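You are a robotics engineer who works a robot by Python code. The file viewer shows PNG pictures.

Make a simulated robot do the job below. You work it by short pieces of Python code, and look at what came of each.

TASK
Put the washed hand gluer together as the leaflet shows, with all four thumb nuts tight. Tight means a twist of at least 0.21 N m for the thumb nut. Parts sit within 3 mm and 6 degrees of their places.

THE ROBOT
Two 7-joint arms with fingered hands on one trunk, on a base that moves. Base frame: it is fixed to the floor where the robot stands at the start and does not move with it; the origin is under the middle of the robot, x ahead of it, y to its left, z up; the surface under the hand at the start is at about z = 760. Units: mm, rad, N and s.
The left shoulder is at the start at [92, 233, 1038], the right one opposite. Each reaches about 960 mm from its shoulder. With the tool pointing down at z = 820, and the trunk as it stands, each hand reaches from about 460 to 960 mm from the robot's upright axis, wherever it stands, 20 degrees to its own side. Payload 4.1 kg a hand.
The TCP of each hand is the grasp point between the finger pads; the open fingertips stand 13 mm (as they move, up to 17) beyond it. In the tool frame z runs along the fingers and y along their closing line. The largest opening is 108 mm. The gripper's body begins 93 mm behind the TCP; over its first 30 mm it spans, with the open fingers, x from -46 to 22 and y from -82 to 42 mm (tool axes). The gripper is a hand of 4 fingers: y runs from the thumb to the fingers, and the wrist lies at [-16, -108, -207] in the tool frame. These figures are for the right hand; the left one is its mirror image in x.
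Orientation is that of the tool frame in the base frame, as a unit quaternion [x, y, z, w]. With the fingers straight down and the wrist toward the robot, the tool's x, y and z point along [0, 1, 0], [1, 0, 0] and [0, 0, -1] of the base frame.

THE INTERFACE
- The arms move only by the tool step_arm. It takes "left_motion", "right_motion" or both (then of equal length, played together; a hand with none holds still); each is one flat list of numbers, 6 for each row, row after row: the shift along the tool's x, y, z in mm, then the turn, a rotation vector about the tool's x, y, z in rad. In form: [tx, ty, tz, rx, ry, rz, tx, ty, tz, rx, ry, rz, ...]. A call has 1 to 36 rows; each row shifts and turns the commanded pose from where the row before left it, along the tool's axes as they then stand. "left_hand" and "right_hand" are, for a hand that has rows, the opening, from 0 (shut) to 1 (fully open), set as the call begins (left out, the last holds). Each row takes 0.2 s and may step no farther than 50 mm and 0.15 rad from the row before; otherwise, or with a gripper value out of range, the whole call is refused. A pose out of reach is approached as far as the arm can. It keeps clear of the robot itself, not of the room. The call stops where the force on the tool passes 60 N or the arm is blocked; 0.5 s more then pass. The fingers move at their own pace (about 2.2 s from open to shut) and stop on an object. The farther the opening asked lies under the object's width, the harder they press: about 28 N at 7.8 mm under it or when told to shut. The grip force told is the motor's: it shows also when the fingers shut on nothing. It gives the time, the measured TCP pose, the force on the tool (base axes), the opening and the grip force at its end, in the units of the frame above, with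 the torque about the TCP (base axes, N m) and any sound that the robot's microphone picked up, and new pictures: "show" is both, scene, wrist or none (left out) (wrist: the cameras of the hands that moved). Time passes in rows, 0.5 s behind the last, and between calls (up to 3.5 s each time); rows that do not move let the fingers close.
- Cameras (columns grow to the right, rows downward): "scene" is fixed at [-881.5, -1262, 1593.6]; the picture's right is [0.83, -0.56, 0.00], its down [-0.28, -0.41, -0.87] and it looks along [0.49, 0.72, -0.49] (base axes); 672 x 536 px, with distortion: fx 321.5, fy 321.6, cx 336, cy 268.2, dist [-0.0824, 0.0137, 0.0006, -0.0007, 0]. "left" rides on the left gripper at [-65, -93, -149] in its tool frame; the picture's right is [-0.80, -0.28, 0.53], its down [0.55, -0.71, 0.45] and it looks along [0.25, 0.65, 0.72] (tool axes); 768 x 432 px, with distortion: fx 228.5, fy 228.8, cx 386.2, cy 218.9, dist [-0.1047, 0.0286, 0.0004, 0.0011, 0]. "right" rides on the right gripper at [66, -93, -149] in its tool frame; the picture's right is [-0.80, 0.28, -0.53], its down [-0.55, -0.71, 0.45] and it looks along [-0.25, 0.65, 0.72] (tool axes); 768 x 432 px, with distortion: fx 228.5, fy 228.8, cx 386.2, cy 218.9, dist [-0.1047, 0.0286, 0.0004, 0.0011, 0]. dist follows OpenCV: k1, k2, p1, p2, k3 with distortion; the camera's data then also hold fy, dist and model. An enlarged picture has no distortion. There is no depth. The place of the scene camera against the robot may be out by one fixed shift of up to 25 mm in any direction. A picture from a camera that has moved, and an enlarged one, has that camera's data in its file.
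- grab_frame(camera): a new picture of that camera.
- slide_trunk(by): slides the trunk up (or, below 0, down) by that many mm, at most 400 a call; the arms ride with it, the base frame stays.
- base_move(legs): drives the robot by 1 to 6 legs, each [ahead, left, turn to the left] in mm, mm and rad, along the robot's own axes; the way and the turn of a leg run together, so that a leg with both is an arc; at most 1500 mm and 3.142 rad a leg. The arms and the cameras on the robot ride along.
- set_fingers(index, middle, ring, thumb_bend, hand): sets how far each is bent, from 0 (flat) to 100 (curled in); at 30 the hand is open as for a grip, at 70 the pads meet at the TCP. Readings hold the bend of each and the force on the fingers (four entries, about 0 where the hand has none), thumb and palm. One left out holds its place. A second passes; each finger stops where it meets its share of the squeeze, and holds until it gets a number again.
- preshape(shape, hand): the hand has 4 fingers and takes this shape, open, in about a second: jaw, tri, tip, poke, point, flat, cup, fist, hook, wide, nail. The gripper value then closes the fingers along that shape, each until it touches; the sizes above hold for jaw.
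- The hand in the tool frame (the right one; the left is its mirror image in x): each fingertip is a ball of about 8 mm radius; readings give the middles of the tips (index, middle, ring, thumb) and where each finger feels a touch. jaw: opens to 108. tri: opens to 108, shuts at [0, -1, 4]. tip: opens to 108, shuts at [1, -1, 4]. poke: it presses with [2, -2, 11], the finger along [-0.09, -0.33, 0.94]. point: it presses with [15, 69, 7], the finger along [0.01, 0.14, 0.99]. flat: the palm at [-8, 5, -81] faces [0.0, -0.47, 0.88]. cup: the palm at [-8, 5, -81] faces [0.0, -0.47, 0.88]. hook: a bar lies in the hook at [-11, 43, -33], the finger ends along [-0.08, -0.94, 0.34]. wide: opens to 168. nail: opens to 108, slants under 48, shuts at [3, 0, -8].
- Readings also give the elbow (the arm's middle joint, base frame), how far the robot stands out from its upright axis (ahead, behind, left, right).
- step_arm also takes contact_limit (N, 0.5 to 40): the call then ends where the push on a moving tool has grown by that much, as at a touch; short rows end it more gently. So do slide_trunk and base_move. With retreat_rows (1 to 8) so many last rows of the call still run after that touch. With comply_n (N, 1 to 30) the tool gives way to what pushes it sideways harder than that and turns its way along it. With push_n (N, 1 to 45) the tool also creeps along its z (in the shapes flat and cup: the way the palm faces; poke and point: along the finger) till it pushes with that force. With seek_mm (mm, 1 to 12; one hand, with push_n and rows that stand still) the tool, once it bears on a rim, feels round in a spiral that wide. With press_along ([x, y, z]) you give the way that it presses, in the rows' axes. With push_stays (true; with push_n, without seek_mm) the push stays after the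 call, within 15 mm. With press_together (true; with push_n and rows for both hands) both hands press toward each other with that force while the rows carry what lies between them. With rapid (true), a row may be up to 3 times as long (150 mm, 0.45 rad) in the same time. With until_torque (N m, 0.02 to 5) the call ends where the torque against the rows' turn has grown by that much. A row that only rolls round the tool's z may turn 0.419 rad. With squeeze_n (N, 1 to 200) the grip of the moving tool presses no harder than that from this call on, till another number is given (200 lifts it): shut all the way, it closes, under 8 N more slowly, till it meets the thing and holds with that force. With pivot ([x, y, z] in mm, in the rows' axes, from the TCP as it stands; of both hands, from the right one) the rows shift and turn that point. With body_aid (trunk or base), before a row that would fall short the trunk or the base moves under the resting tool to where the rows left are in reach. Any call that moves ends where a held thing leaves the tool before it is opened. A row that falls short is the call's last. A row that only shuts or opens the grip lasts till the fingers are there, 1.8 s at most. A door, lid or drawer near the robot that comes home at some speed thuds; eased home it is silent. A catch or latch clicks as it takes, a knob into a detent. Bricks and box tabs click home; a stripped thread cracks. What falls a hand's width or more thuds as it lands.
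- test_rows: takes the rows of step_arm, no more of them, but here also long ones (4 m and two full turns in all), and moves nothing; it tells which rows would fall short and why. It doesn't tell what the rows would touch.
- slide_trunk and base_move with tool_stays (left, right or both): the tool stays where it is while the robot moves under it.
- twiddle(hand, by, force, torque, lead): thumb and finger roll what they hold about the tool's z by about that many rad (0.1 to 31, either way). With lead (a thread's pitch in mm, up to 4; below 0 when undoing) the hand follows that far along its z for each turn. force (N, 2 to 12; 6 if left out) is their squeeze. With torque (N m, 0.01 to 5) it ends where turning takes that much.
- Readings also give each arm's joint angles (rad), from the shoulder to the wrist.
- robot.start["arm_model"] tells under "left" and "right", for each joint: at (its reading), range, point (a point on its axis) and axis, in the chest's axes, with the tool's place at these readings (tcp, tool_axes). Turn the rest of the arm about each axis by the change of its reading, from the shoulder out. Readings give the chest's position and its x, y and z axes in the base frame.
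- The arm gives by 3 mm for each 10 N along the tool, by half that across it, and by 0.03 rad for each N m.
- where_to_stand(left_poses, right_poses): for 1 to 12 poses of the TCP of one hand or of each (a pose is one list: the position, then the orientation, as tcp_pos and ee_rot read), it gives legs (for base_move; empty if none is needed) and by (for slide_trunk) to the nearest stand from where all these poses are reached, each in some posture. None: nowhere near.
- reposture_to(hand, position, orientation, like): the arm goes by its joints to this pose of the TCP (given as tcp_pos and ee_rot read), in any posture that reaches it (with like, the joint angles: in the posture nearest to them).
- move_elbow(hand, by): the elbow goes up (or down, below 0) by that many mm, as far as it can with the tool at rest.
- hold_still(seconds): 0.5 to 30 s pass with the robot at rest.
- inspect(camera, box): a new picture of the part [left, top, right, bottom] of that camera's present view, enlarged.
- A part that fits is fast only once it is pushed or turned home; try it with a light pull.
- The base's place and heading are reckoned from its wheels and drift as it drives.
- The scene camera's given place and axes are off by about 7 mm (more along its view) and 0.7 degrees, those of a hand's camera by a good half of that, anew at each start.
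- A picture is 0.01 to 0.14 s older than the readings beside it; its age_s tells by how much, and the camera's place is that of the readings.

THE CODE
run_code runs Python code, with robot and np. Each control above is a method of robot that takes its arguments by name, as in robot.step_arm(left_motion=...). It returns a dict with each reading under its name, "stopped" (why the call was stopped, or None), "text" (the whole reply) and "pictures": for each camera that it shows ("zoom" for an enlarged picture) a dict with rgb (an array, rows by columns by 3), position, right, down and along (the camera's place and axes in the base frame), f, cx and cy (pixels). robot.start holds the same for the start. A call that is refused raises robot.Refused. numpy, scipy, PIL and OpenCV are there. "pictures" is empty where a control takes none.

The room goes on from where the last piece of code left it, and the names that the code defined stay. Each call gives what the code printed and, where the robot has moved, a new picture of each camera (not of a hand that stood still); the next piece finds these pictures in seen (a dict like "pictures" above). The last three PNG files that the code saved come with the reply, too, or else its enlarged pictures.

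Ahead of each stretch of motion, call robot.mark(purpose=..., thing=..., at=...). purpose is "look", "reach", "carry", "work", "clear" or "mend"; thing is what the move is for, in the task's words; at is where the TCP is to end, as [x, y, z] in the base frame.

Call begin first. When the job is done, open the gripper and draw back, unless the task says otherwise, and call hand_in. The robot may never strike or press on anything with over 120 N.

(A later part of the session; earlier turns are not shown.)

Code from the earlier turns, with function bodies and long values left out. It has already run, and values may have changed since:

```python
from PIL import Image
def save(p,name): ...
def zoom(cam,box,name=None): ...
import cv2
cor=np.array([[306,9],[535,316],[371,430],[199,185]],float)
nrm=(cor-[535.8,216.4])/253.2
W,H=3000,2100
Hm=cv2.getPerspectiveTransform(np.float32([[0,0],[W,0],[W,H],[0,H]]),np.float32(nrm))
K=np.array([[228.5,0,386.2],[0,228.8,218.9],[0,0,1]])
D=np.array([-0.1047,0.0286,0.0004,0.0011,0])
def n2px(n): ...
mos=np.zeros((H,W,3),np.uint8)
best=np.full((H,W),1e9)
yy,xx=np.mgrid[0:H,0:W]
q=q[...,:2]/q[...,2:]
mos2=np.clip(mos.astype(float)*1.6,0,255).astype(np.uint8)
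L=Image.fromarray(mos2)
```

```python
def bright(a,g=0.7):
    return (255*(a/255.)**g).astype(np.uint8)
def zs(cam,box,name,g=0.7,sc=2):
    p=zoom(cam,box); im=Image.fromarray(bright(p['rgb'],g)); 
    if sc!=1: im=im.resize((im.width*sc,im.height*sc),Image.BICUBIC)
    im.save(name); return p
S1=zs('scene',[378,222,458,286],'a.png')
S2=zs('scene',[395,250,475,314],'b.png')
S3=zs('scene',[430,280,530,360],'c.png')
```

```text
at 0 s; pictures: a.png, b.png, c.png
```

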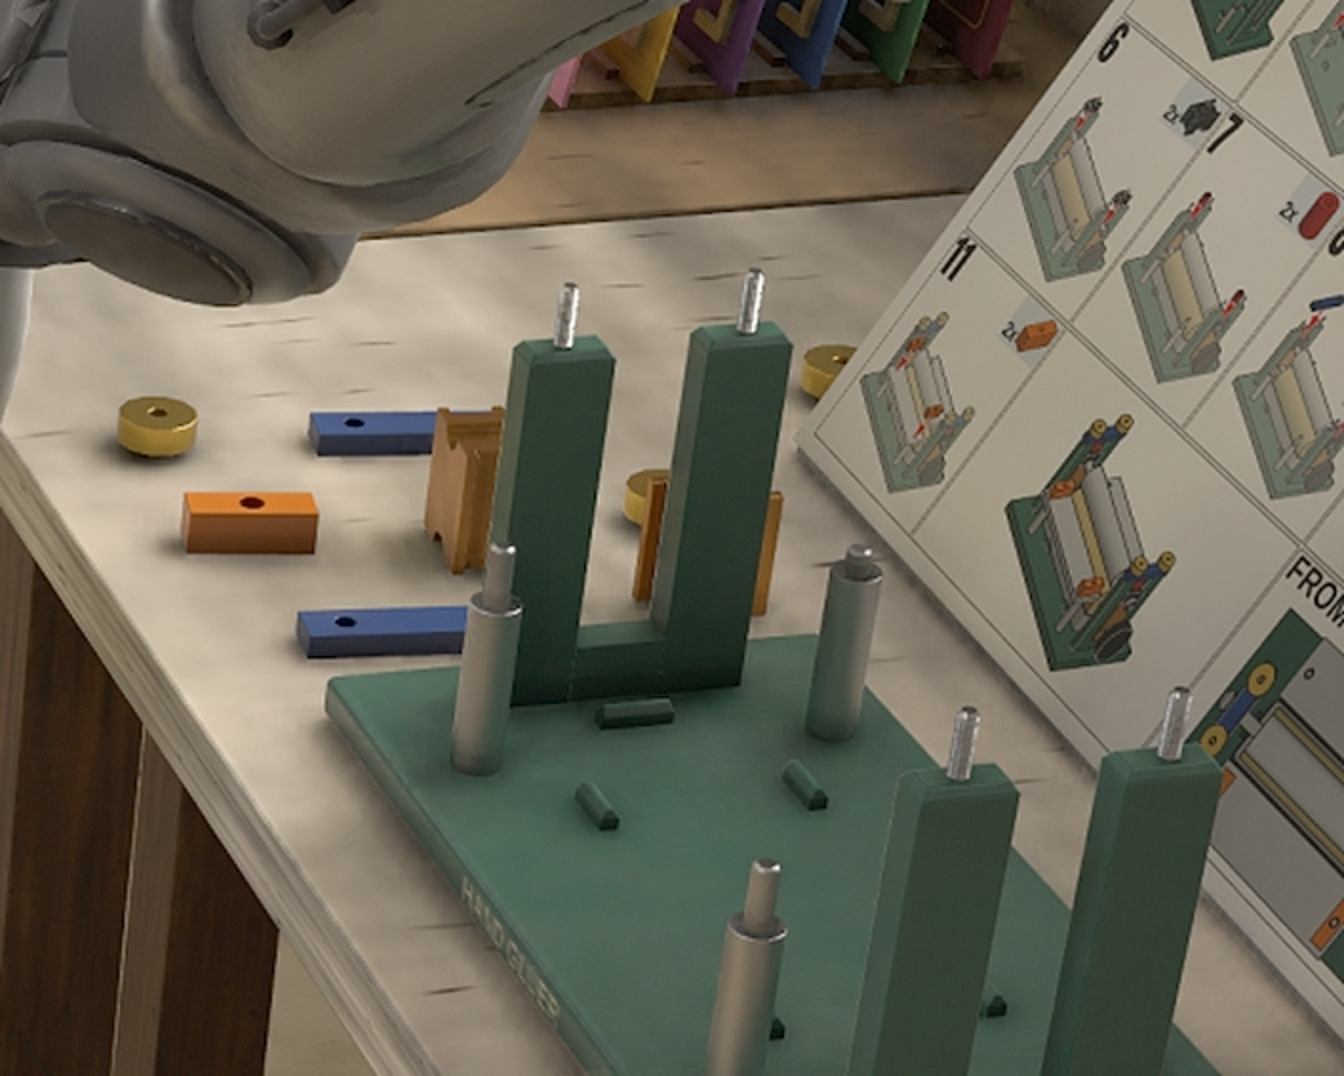

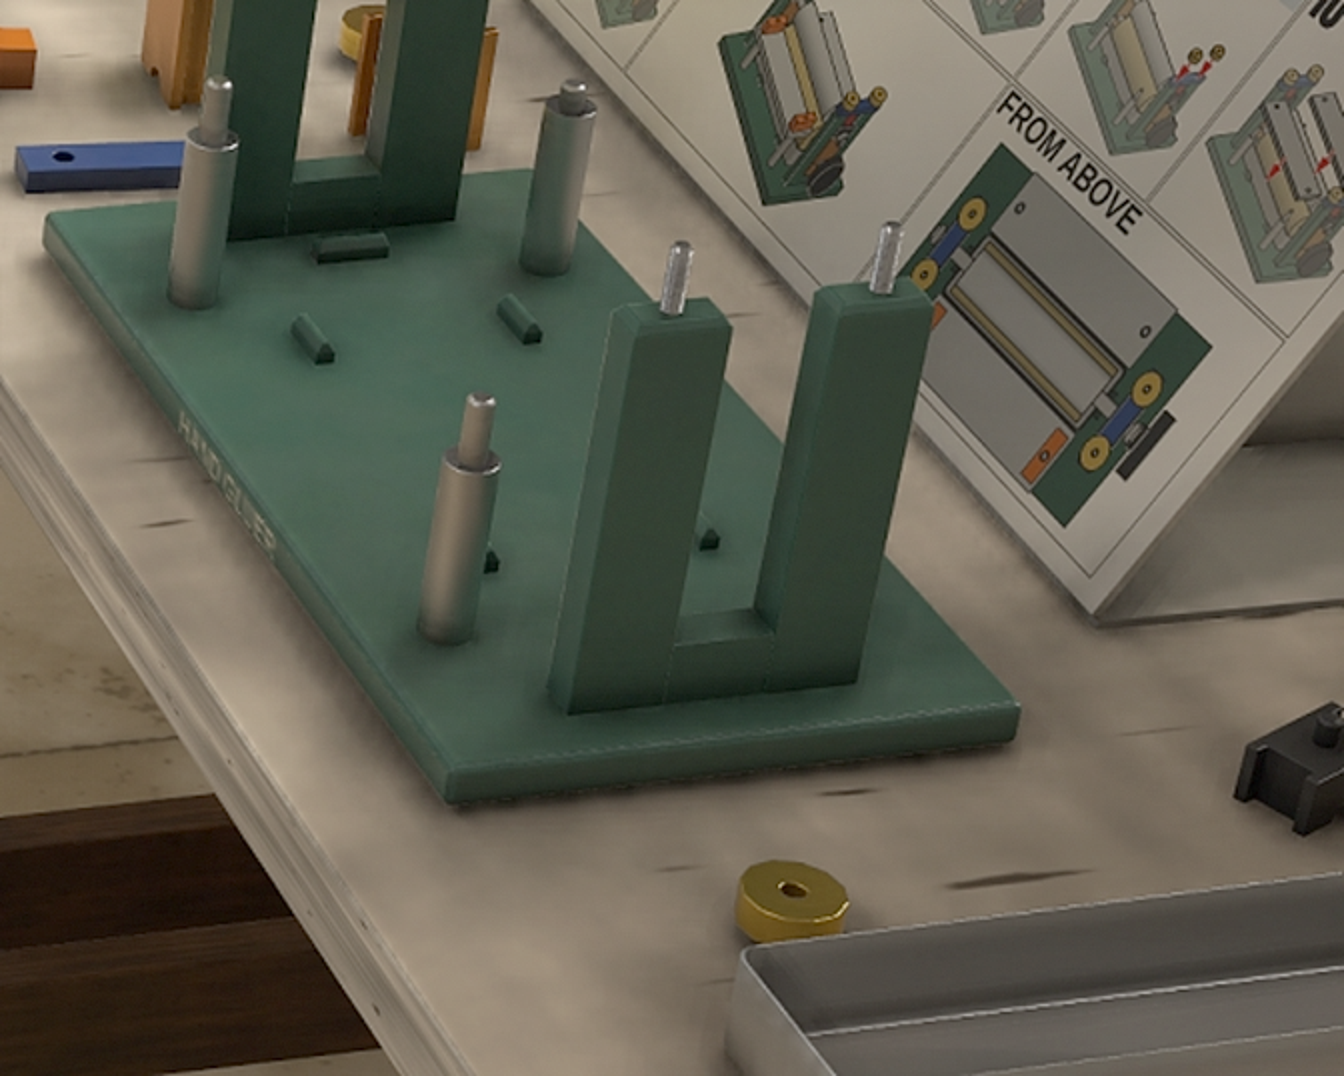

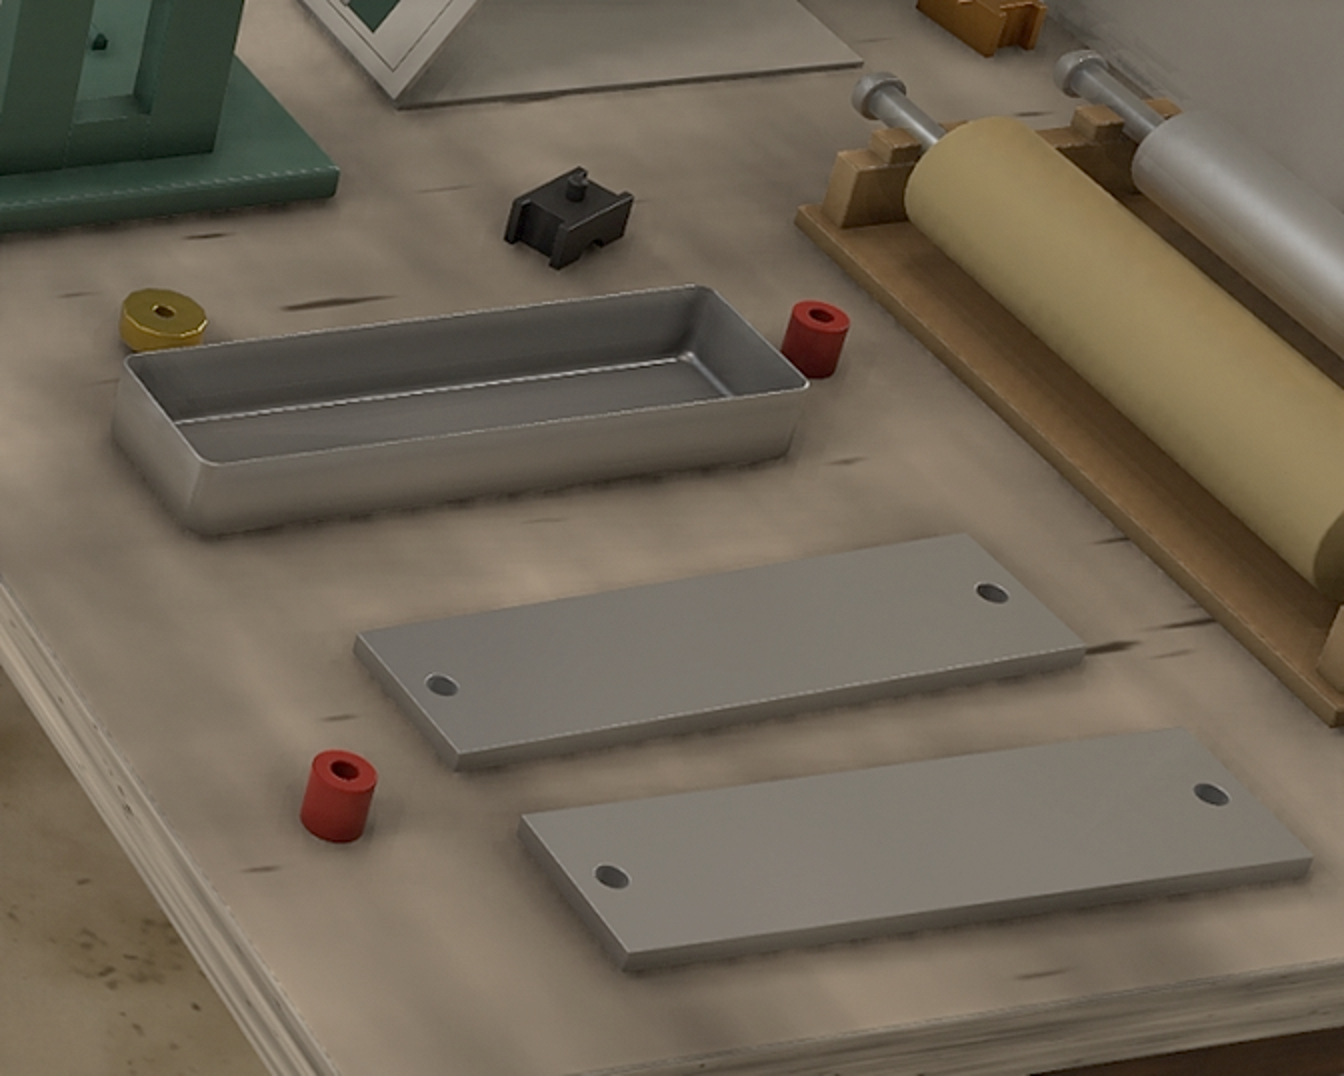

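```python
S4=zs('scene',[475,260,575,340],'a.png')
L1=zs('left',[480,170,768,432],'b.png')
R1=zs('right',[0,180,300,432],'c.png')
```

```text
at 0 s; pictures: a.png, b.png, c.png
```

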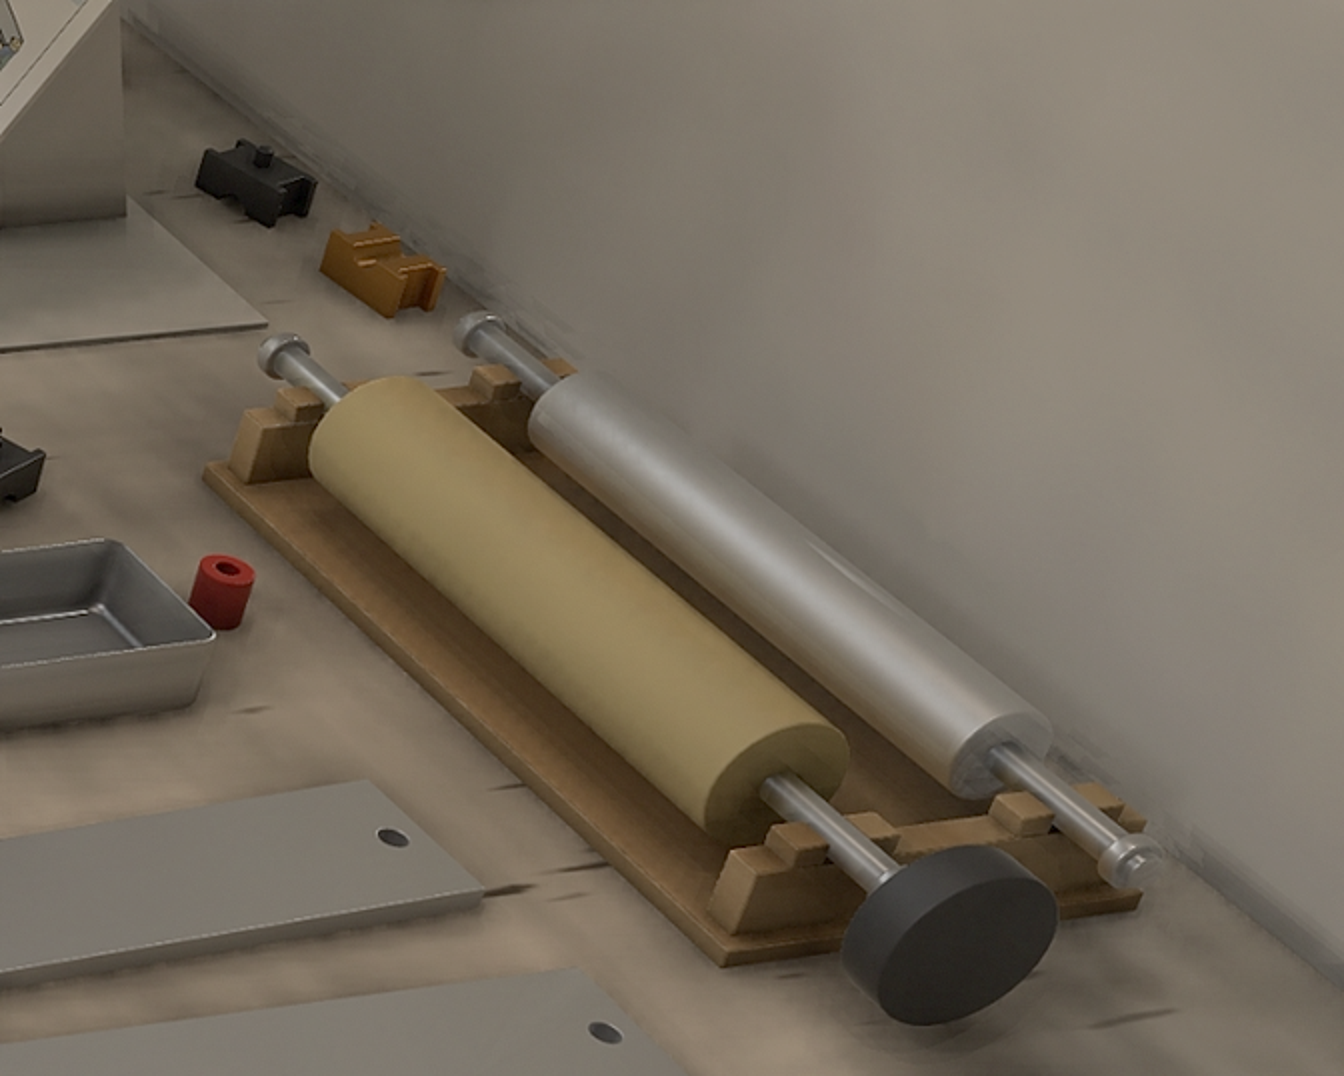

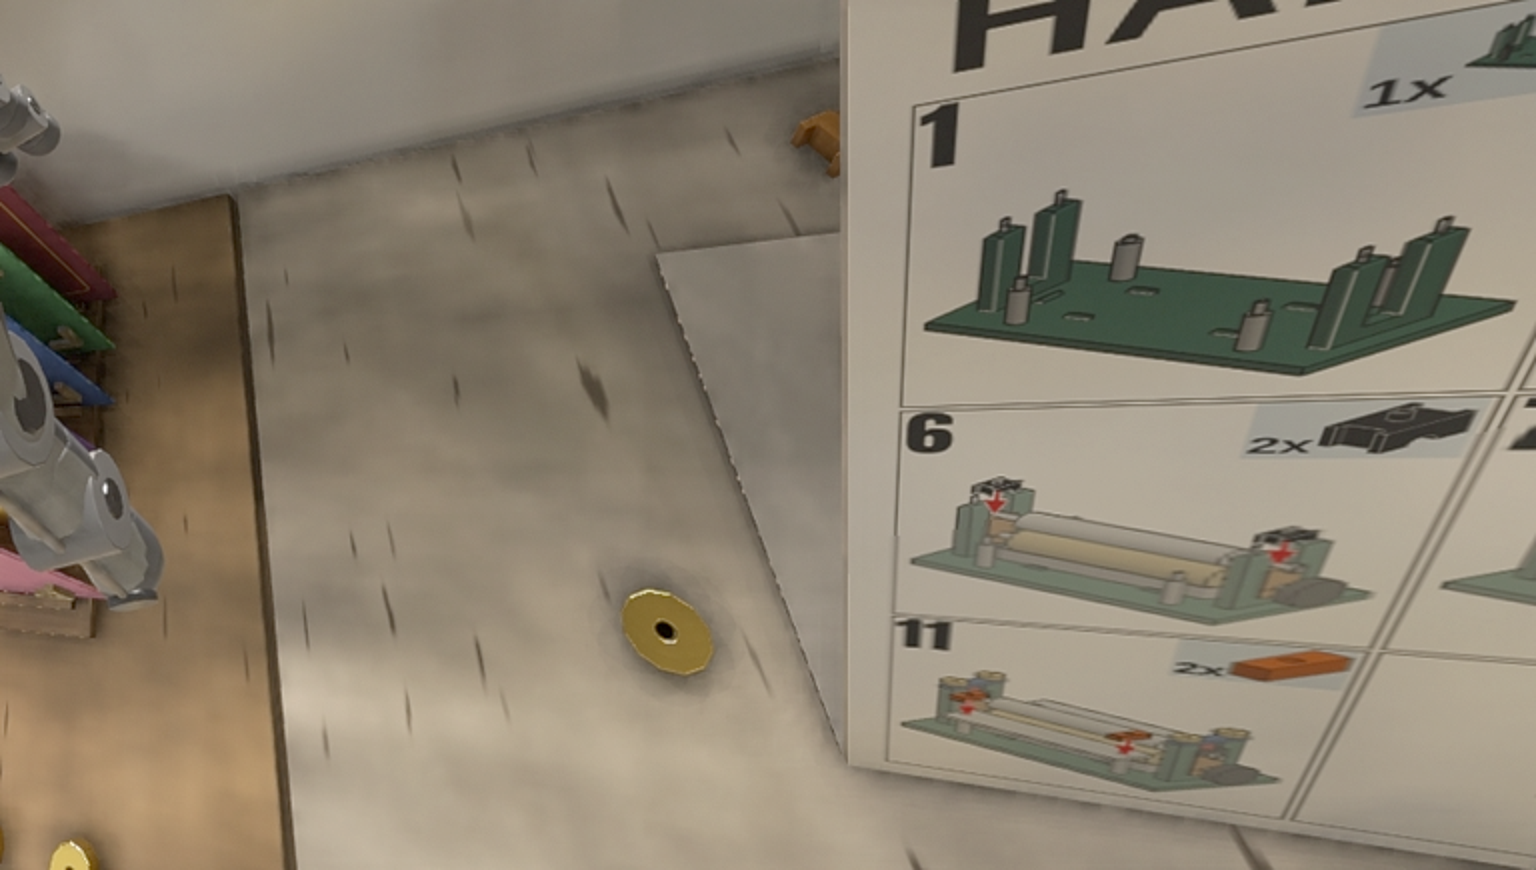

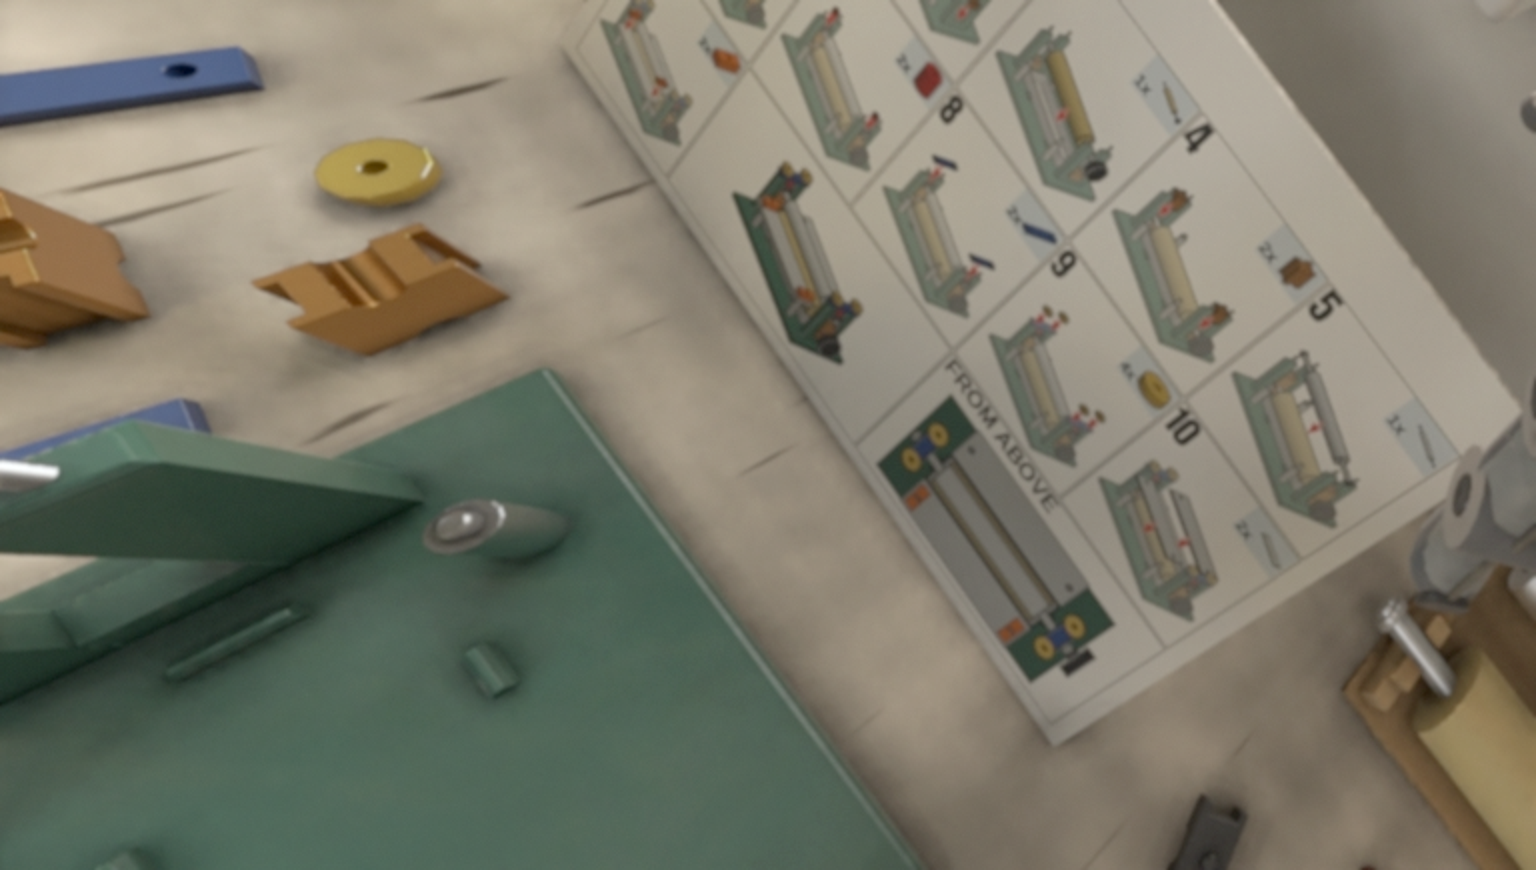

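```python
from scipy.spatial.transform import Rotation as Rot
np.set_printoptions(precision=2,suppress=True,linewidth=160)
def camR(p): 
    R=np.array([p['right'],p['down'],p['along']],float).T
    u,s,vt=np.linalg.svd(R); return u@vt
def ray(p,u,v,sc=1):
    u=(u+.5)/sc-.5; v=(v+.5)/sc-.5
    d=camR(p)@np.array([(u-p['cx'])/p['f'],(v-p['cy'])/p['f'],1]); return np.array(p['position'],float),d/np.linalg.norm(d)
def onz(p,u,v,z,sc=1):
    o,d=ray(p,u,v,sc); return o+d*(z-o[2])/d[2]
def proj(p,P,sc=1):
    P=np.asarray(P,float); c=(P-p['position'])@camR(p)
    uv=c[...,:2]/c[...,2:]*p['f']+[p['cx'],p['cy']]
    return (uv+.5)*sc-.5
def tri(rays):
    A=np.zeros((3,3));b=np.zeros(3)
    for o,d in rays:
        M=np.eye(3)-np.outer(d,d);A+=M;b+=M@o
    X=np.linalg.solve(A,b)
    return X,[round(float(np.linalg.norm(np.cross(X-o,d))),2) for o,d in rays]
def ortho(ps,z,xr,yr,res=1.0,g=0.7,grid=50):
    # picture: up=+x, left=+y
    xs=np.arange(xr[1],xr[0],-res); ys=np.arange(yr[1],yr[0],-res)
    X,Y=np.meshgrid(xs,ys,indexing='ij'); P=np.stack([X,Y,np.full_like(X,z)],-1)
    out=np.zeros(X.shape+(3,),np.uint8); best=np.full(X.shape,1e9)
    for p in ps:
        uv=proj(p,P).astype(np.float32); h,w=p['rgb'].shape[:2]
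        zc=(P-p['position'])@np.array(p['along'])
        d=np.maximum(abs(uv[...,0]-w/2)/(w/2),abs(uv[...,1]-h/2)/(h/2)); m=(d<best)&(d<1)&(zc>0)
        im=cv2.remap(p['rgb'],uv[...,0],uv[...,1],cv2.INTER_CUBIC); out[m]=im[m];best[m]=d[m]
    out=bright(out,g).copy()
    if grid:
        for x in np.arange(np.ceil(xr[0]/grid)*grid,xr[1],grid):
            r=int(round((xr[1]-x)/res)); out[r:r+1,::4]=(0,255,255); cv2.putText(out,str(int(x)),(2,r-2),0,0.45,(0,255,255),1)
        for y in np.arange(np.ceil(yr[0]/grid)*grid,yr[1],grid):
            c=int(round((yr[1]-y)/res)); out[::4,c:c+1]=(0,255,255); cv2.putText(out,str(int(y)),(c+2,12),0,0.45,(0,255,255),1)
    return out
S5=zoom('scene',[370,190,590,380])
Image.fromarray(ortho([S1,S2,S3,S4],760,(150,950),(-900,400),0.8)).save('a.png')
R2=zoom('right',[0,0,400,432]); L2=zoom('left',[384,150,768,432])
Image.fromarray(ortho([R1,R2],760,(150,950),(-900,400),0.8)).save('b.png')
Image.fromarray(ortho([L1,L2],760,(150,950),(-900,400),0.8)).save('c.png')
```

```text
at 0 s; pictures: a.png, b.png, c.png
```

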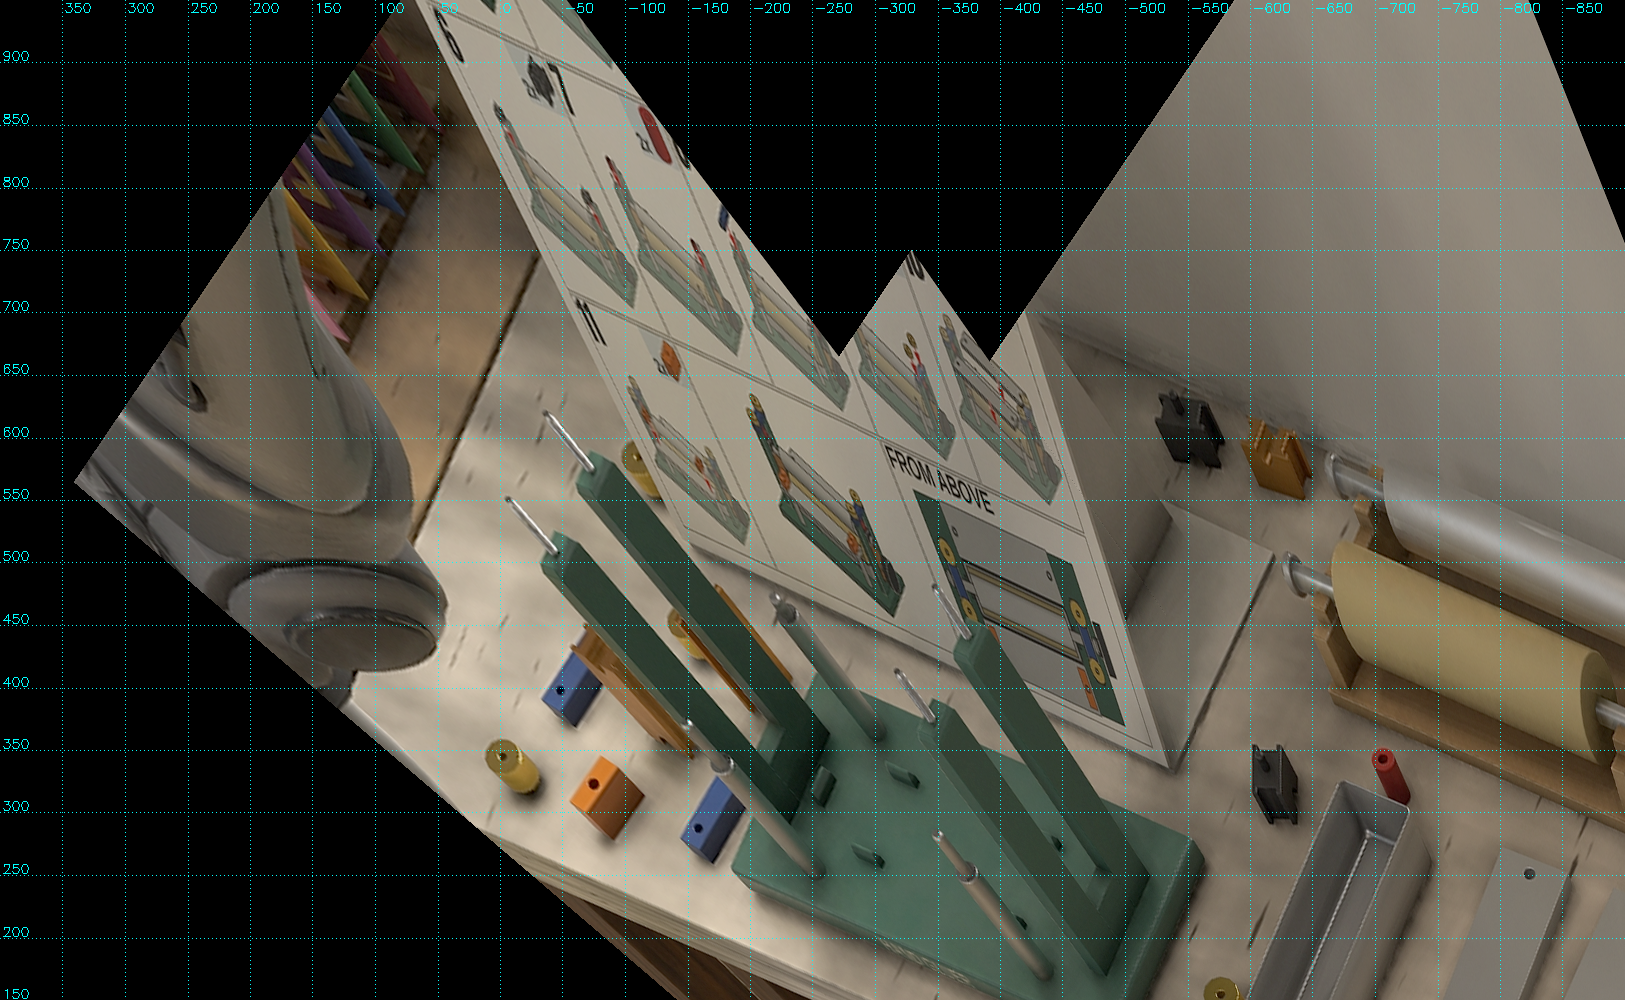

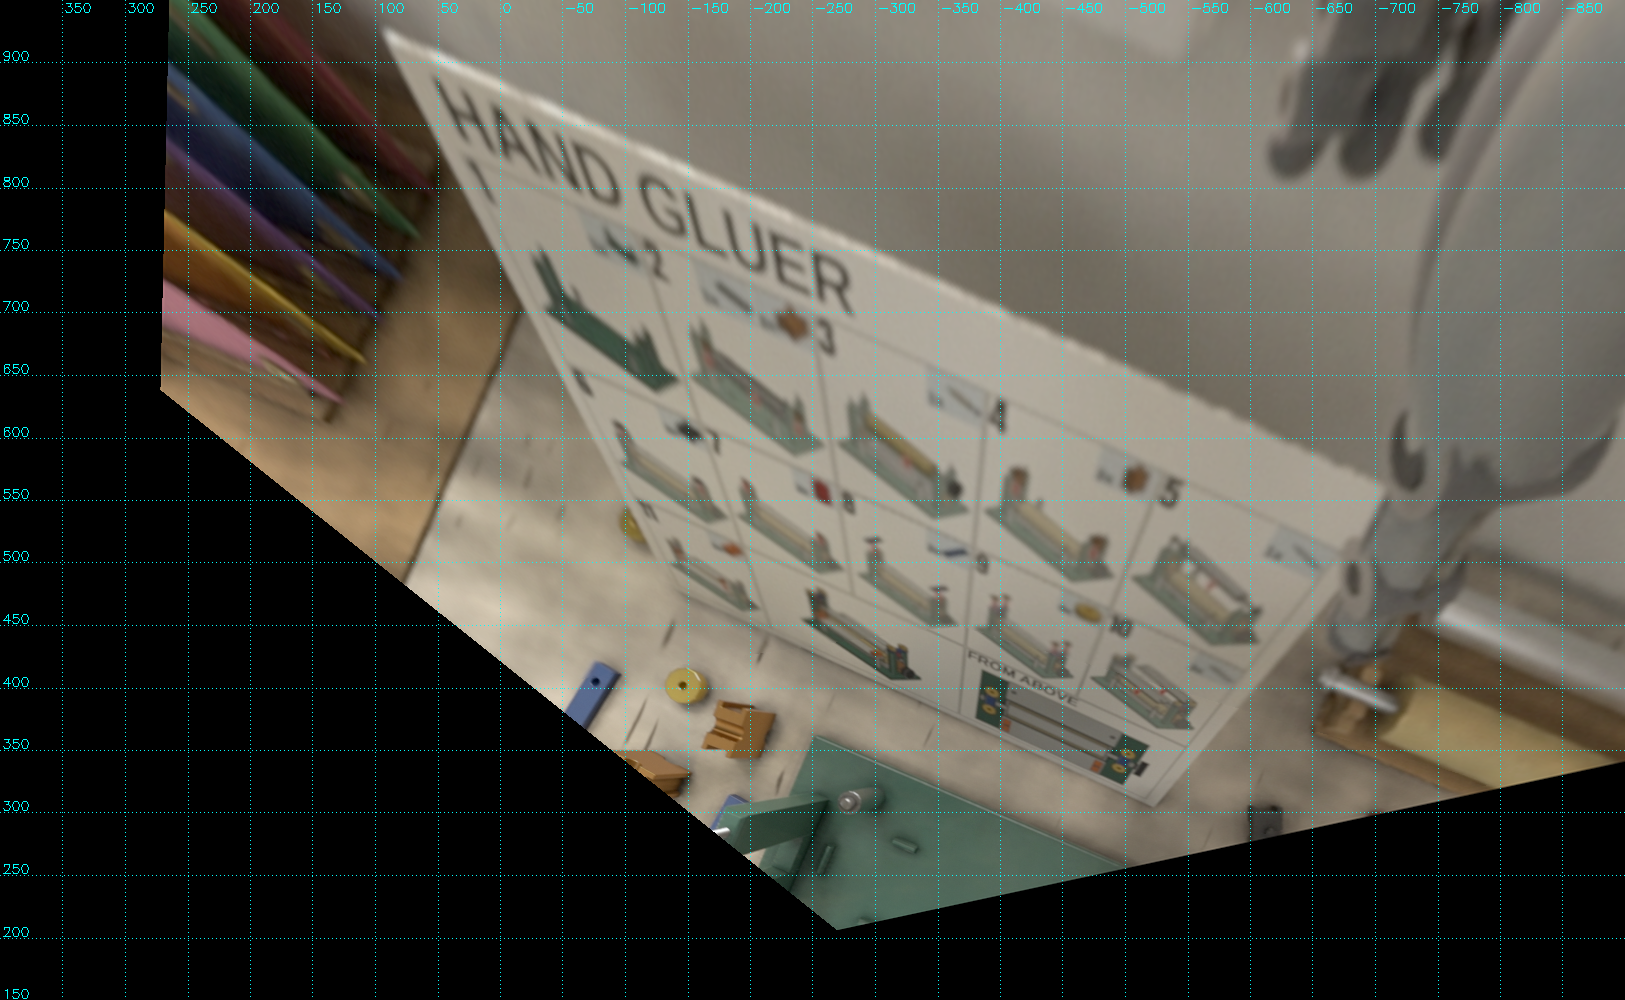

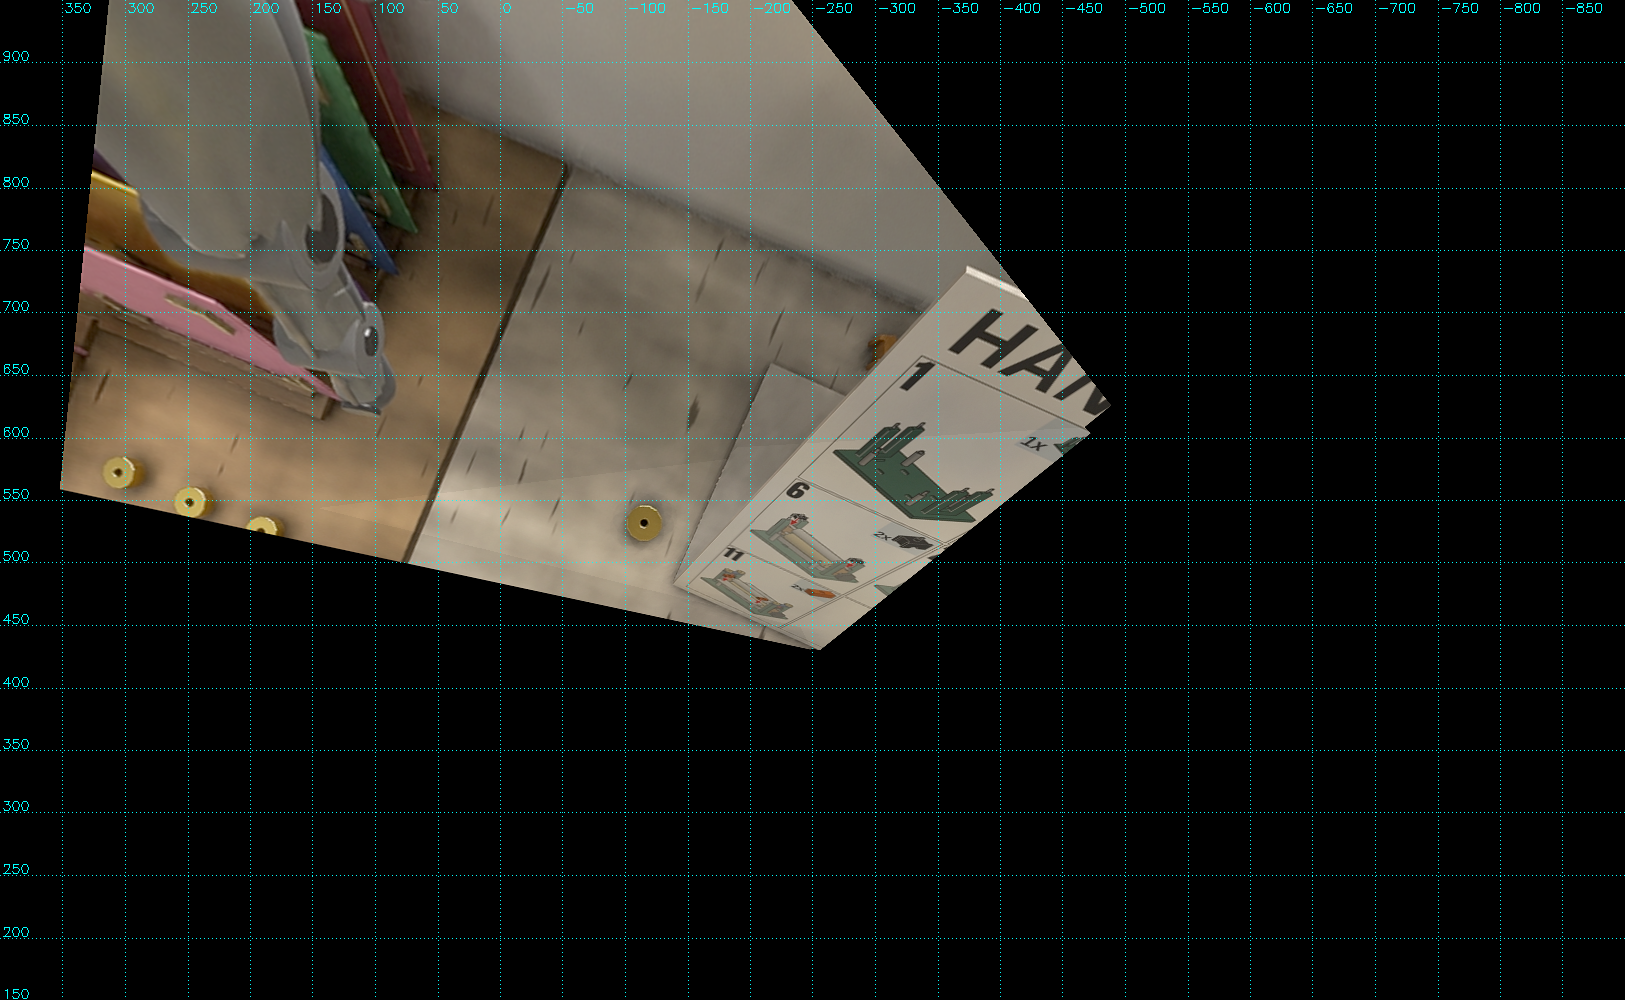

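```python
Z1=zs('scene',[430,180,530,260],'a.png')
Z2=zs('left',[400,0,768,300],'b.png')
Z3=zs('right',[100,0,560,420],'c.png')
```

```text
at 0 s; pictures: a.png, b.png, c.png
```

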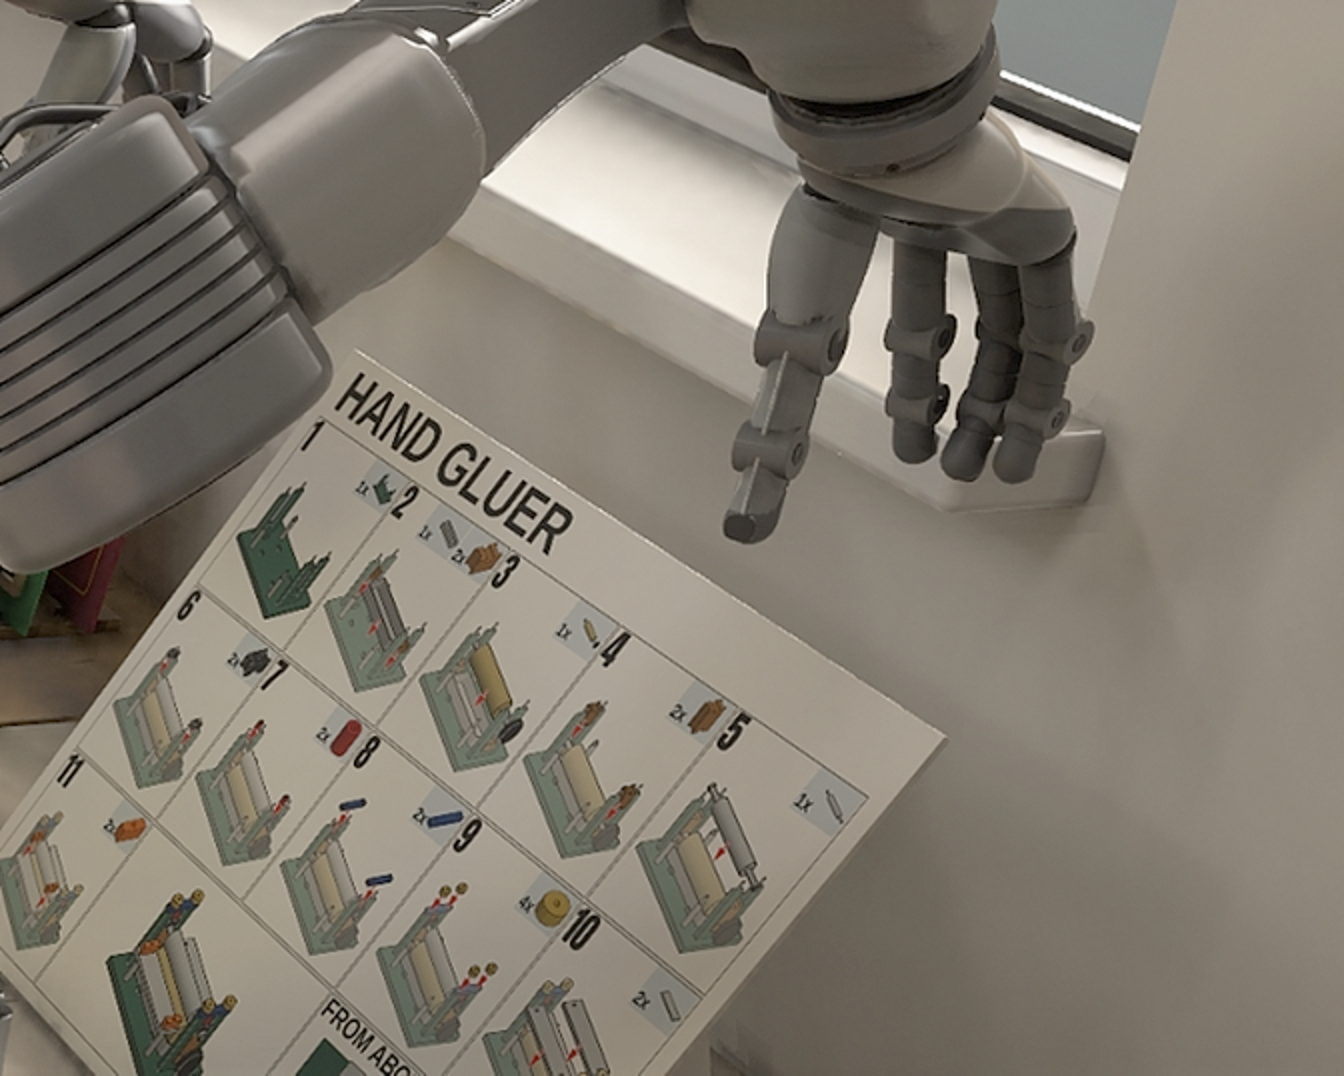

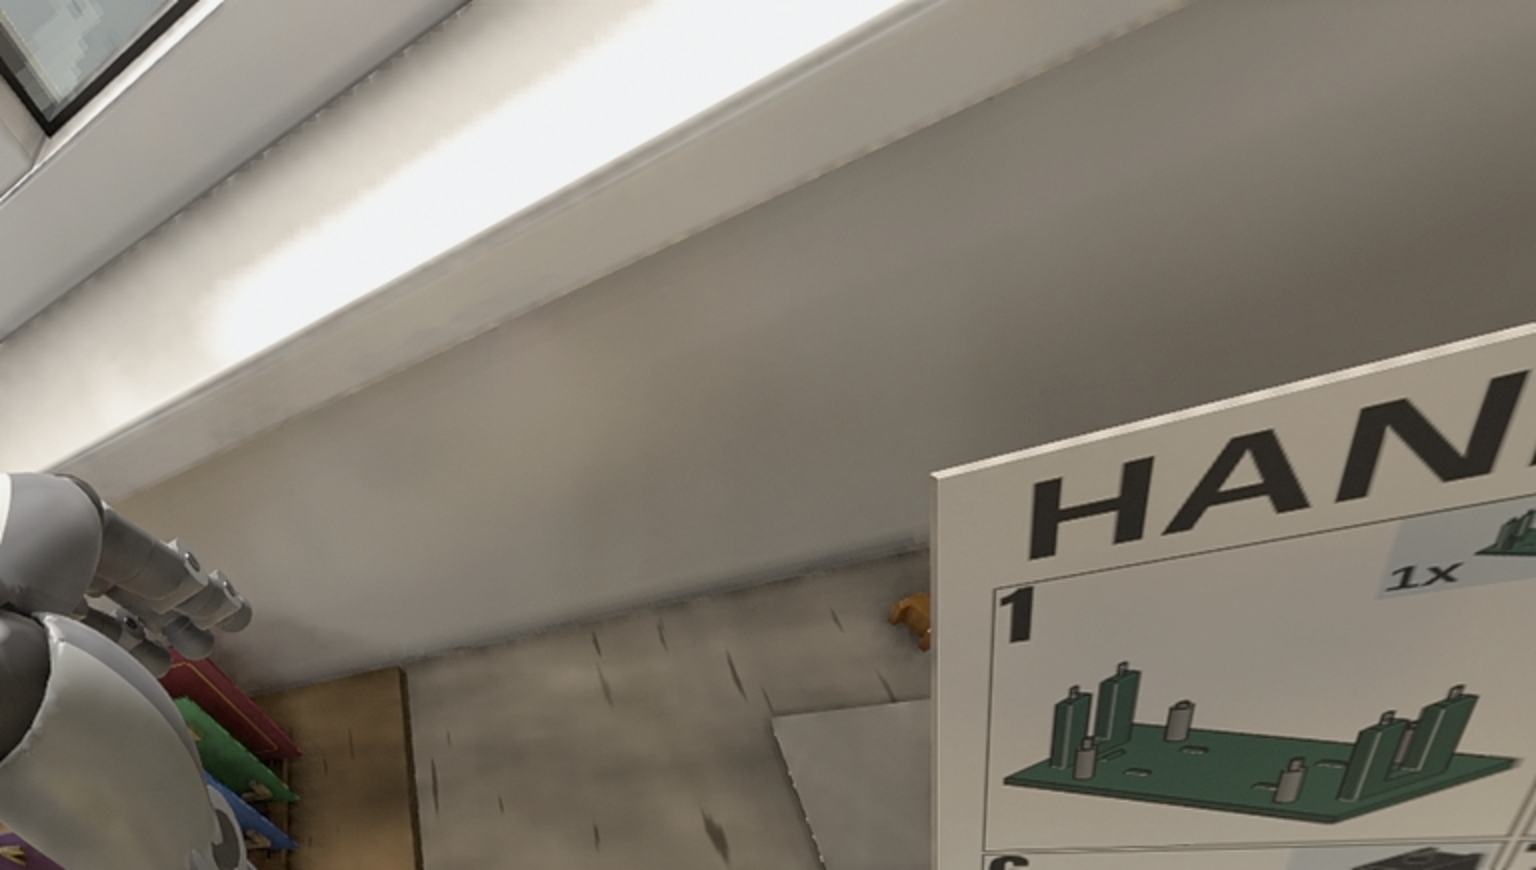

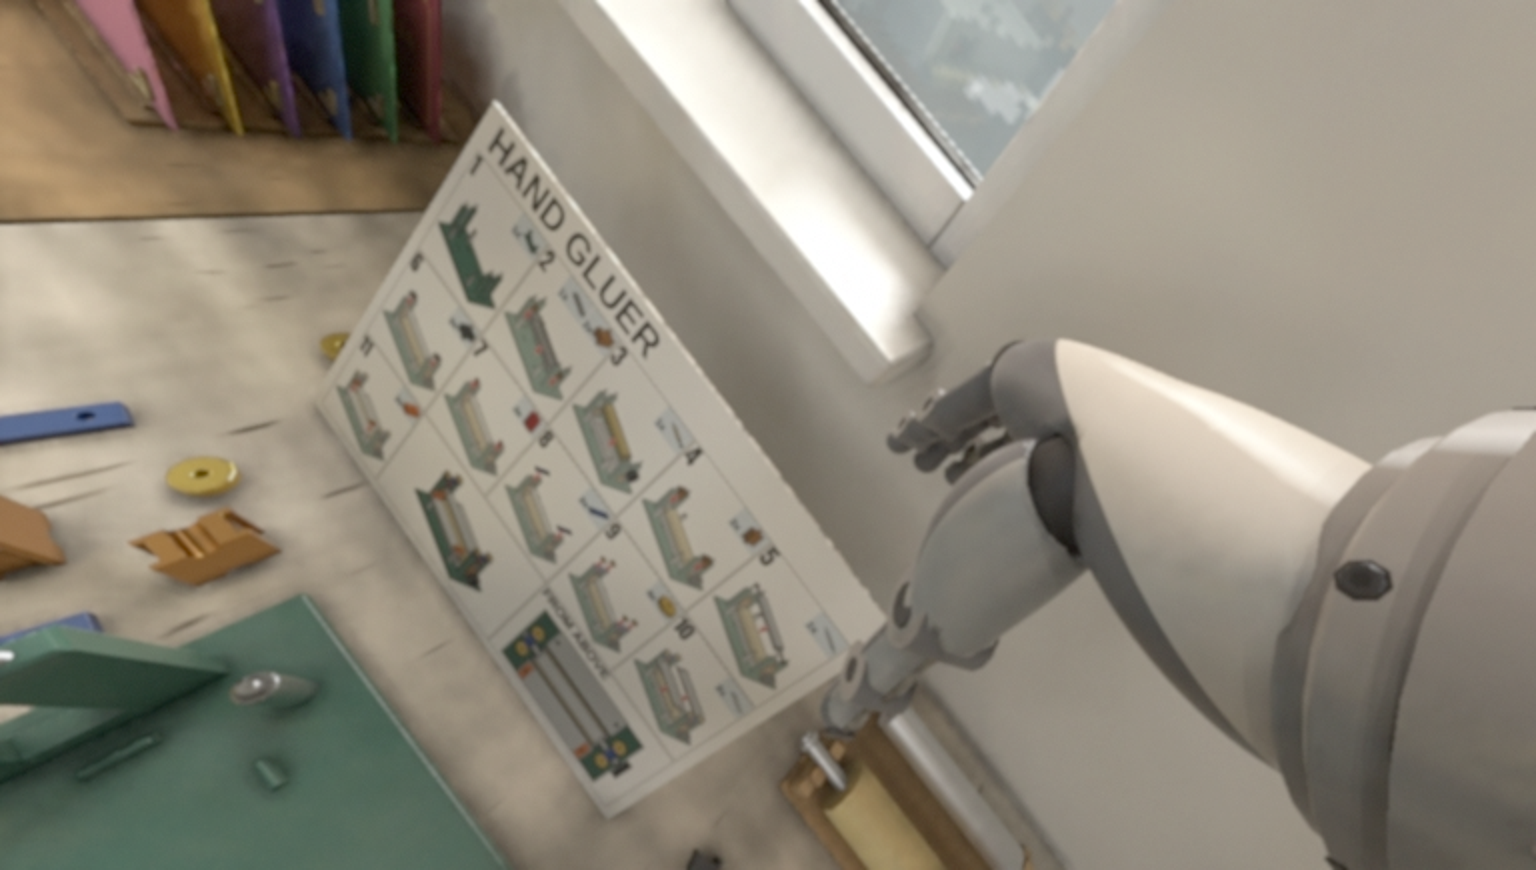

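```python
from scipy.optimize import least_squares
obs0={
 'lfTL':[(Z1,355,351),(Z2,936,476),(Z3,496,103)],
 'lfBL':[(S1,797,443),(L1,850,765),(R1,563,45)],
 'lfBR':[(S2,1094,613),(R1,1052,738)],
 'lfTR':[(Z1,944,738),(Z3,887,612)],
 'sillB':[(Z1,945,511),(Z3,872,382)],
 'baseBL':[(R1,546,371)],
 'pinBL':[(S1,860,549),(R1,455,521)],
 'nut3':[(S1,841,355),(L1,666,630)],
 'rollend':[(S4,277,348),(R1,1391,612)],
 'idx':[(Z1,915,442),(Z3,900,438)],
}
def corr(p,x):
    q=dict(p); R=Rot.from_rotvec(x[3:]).as_matrix()
    q['position']=p['position']+x[:3]
    for k in('right','down','along'): q[k]=R@p[k]
    return q
def isS(p): return p['position'][0]<-800
def res(x):
    r=list(x[:3]/15)+list(x[3:]/0.012)
    for k,o in obs0.items():
        if len(o)<2: continue
        rays=[ray(corr(p,x) if isS(p) else p,u,v,2) for p,u,v in o]
        X,_=tri(rays)
        for oo,d in rays: r+=list(np.cross(X-oo,d)/2)
    P=np.array([443.2,-522.6,1102.4])+Rot.from_quat(robot.start['right_ee_rot']).apply([8.8,60.9,3.9])
    oo,d=ray(corr(Z1,x),915,442,2); r+=list(np.cross(P-oo,d)/2)
    return np.array(r)
xs=least_squares(res,np.zeros(6)).x; print(xs[:3],np.degrees(xs[3:]))
th=np.radians(-22.5); RT=Rot.from_euler('z',th).as_matrix()
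for k,o in obs0.items():
    if len(o)<2: continue
    X,e=tri([ray(corr(p,xs) if isS(p) else p,u,v,2) for p,u,v in o]); print(k,X,e,'table',X@RT)
```

```text
[-11.4   13.79   3.63] [-0.33  0.17  0.46]
lfTL [ 620.07 -199.9  1021.01] [0.6, 0.66, 1.02] table [ 649.37   52.6  1021.01]
lfBL [ 481.56 -138.79  760.12] [1.11, 1.08, 1.8] table [498.02  56.06 760.12]
lfBR [ 307.75 -520.68  762.09] [0.99, 0.99] table [ 483.58 -363.27  762.09]
lfTR [ 455.61 -577.2  1016.85] [1.1, 1.1] table [ 641.82 -358.91 1016.85]
sillB [ 578.97 -494.64 1050.61] [1.63, 1.63] table [ 724.19 -235.43 1050.61]
pinBL [ 315.14 -304.63  838.32] [0.17, 0.17] table [ 407.73 -160.85  838.32]
nut3 [ 531.91 -114.    772.06] [1.02, 1.02] table [535.04  98.23 772.06]
rollend [ 402.78 -645.2   800.45] [0.49, 0.49] table [ 619.03 -441.95  800.45]
idx [ 505.32 -513.71 1097.16] [0.11, 0.11] table [ 663.44 -281.23 1097.16]
at 0 s; pictures: none, as the robot has not moved
```

```python
def toT(p,RT=RT):
    q=dict(p)
    for k in('position','right','down','along'): q[k]=np.asarray(p[k])@RT
    return q
SS=[toT(corr(p,xs)) for p in (S1,S2,S3,S4)]
Image.fromarray(ortho(SS,760,(240,820),(-820,260),0.65)).save('a.png')
s1,s2,s3,s4=SS
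for n,(p,u,v,z) in {'baseFL':(s2,46,213,772),'baseFR':(s2,449,772,772),'baseFRb':(s2,447,803,760),'baseBR':(s2,1019,705,772),'baseBRb':(s2,1016,740,760),
 'postRF_out_front':(s2,568,713,772),'postRB_out_back':(s2,857,681,772),'strut':(s4,125,215,762),'footBR':(s4,268,324,762),
 'black2':(s4,262,175,780),'low1':(s4,385,255,780),'black1':(s3,571,200,780),'red1':(s3,822,315,782),'red2':(s3,345,768,782),'nut4':(s3,163,311,772)}.items():
    print(n,onz(p,u,v,z,2))
```

```text
baseFL [264.97 -95.41 772.  ]
baseFR [ 260.22 -415.4   772.  ]
baseFRb [ 262.28 -413.41  760.  ]
baseBR [ 429.56 -415.73  772.  ]
baseBRb [ 431.12 -415.75  760.  ]
postRF_out_front [ 304.66 -395.19  772.  ]
postRB_out_back [ 391.13 -396.06  772.  ]
strut [ 666.3  -289.58  762.  ]
footBR [ 672.35 -375.04  762.  ]
black2 [ 718.39 -297.85  780.  ]
low1 [ 727.39 -362.97  780.  ]
black1 [ 493.3  -459.29  780.  ]
red1 [ 536.2  -539.97  782.  ]
red2 [ 263.67 -711.47  782.  ]
nut4 [ 326.67 -482.59  772.  ]
at 0 s; pictures: a.png
```

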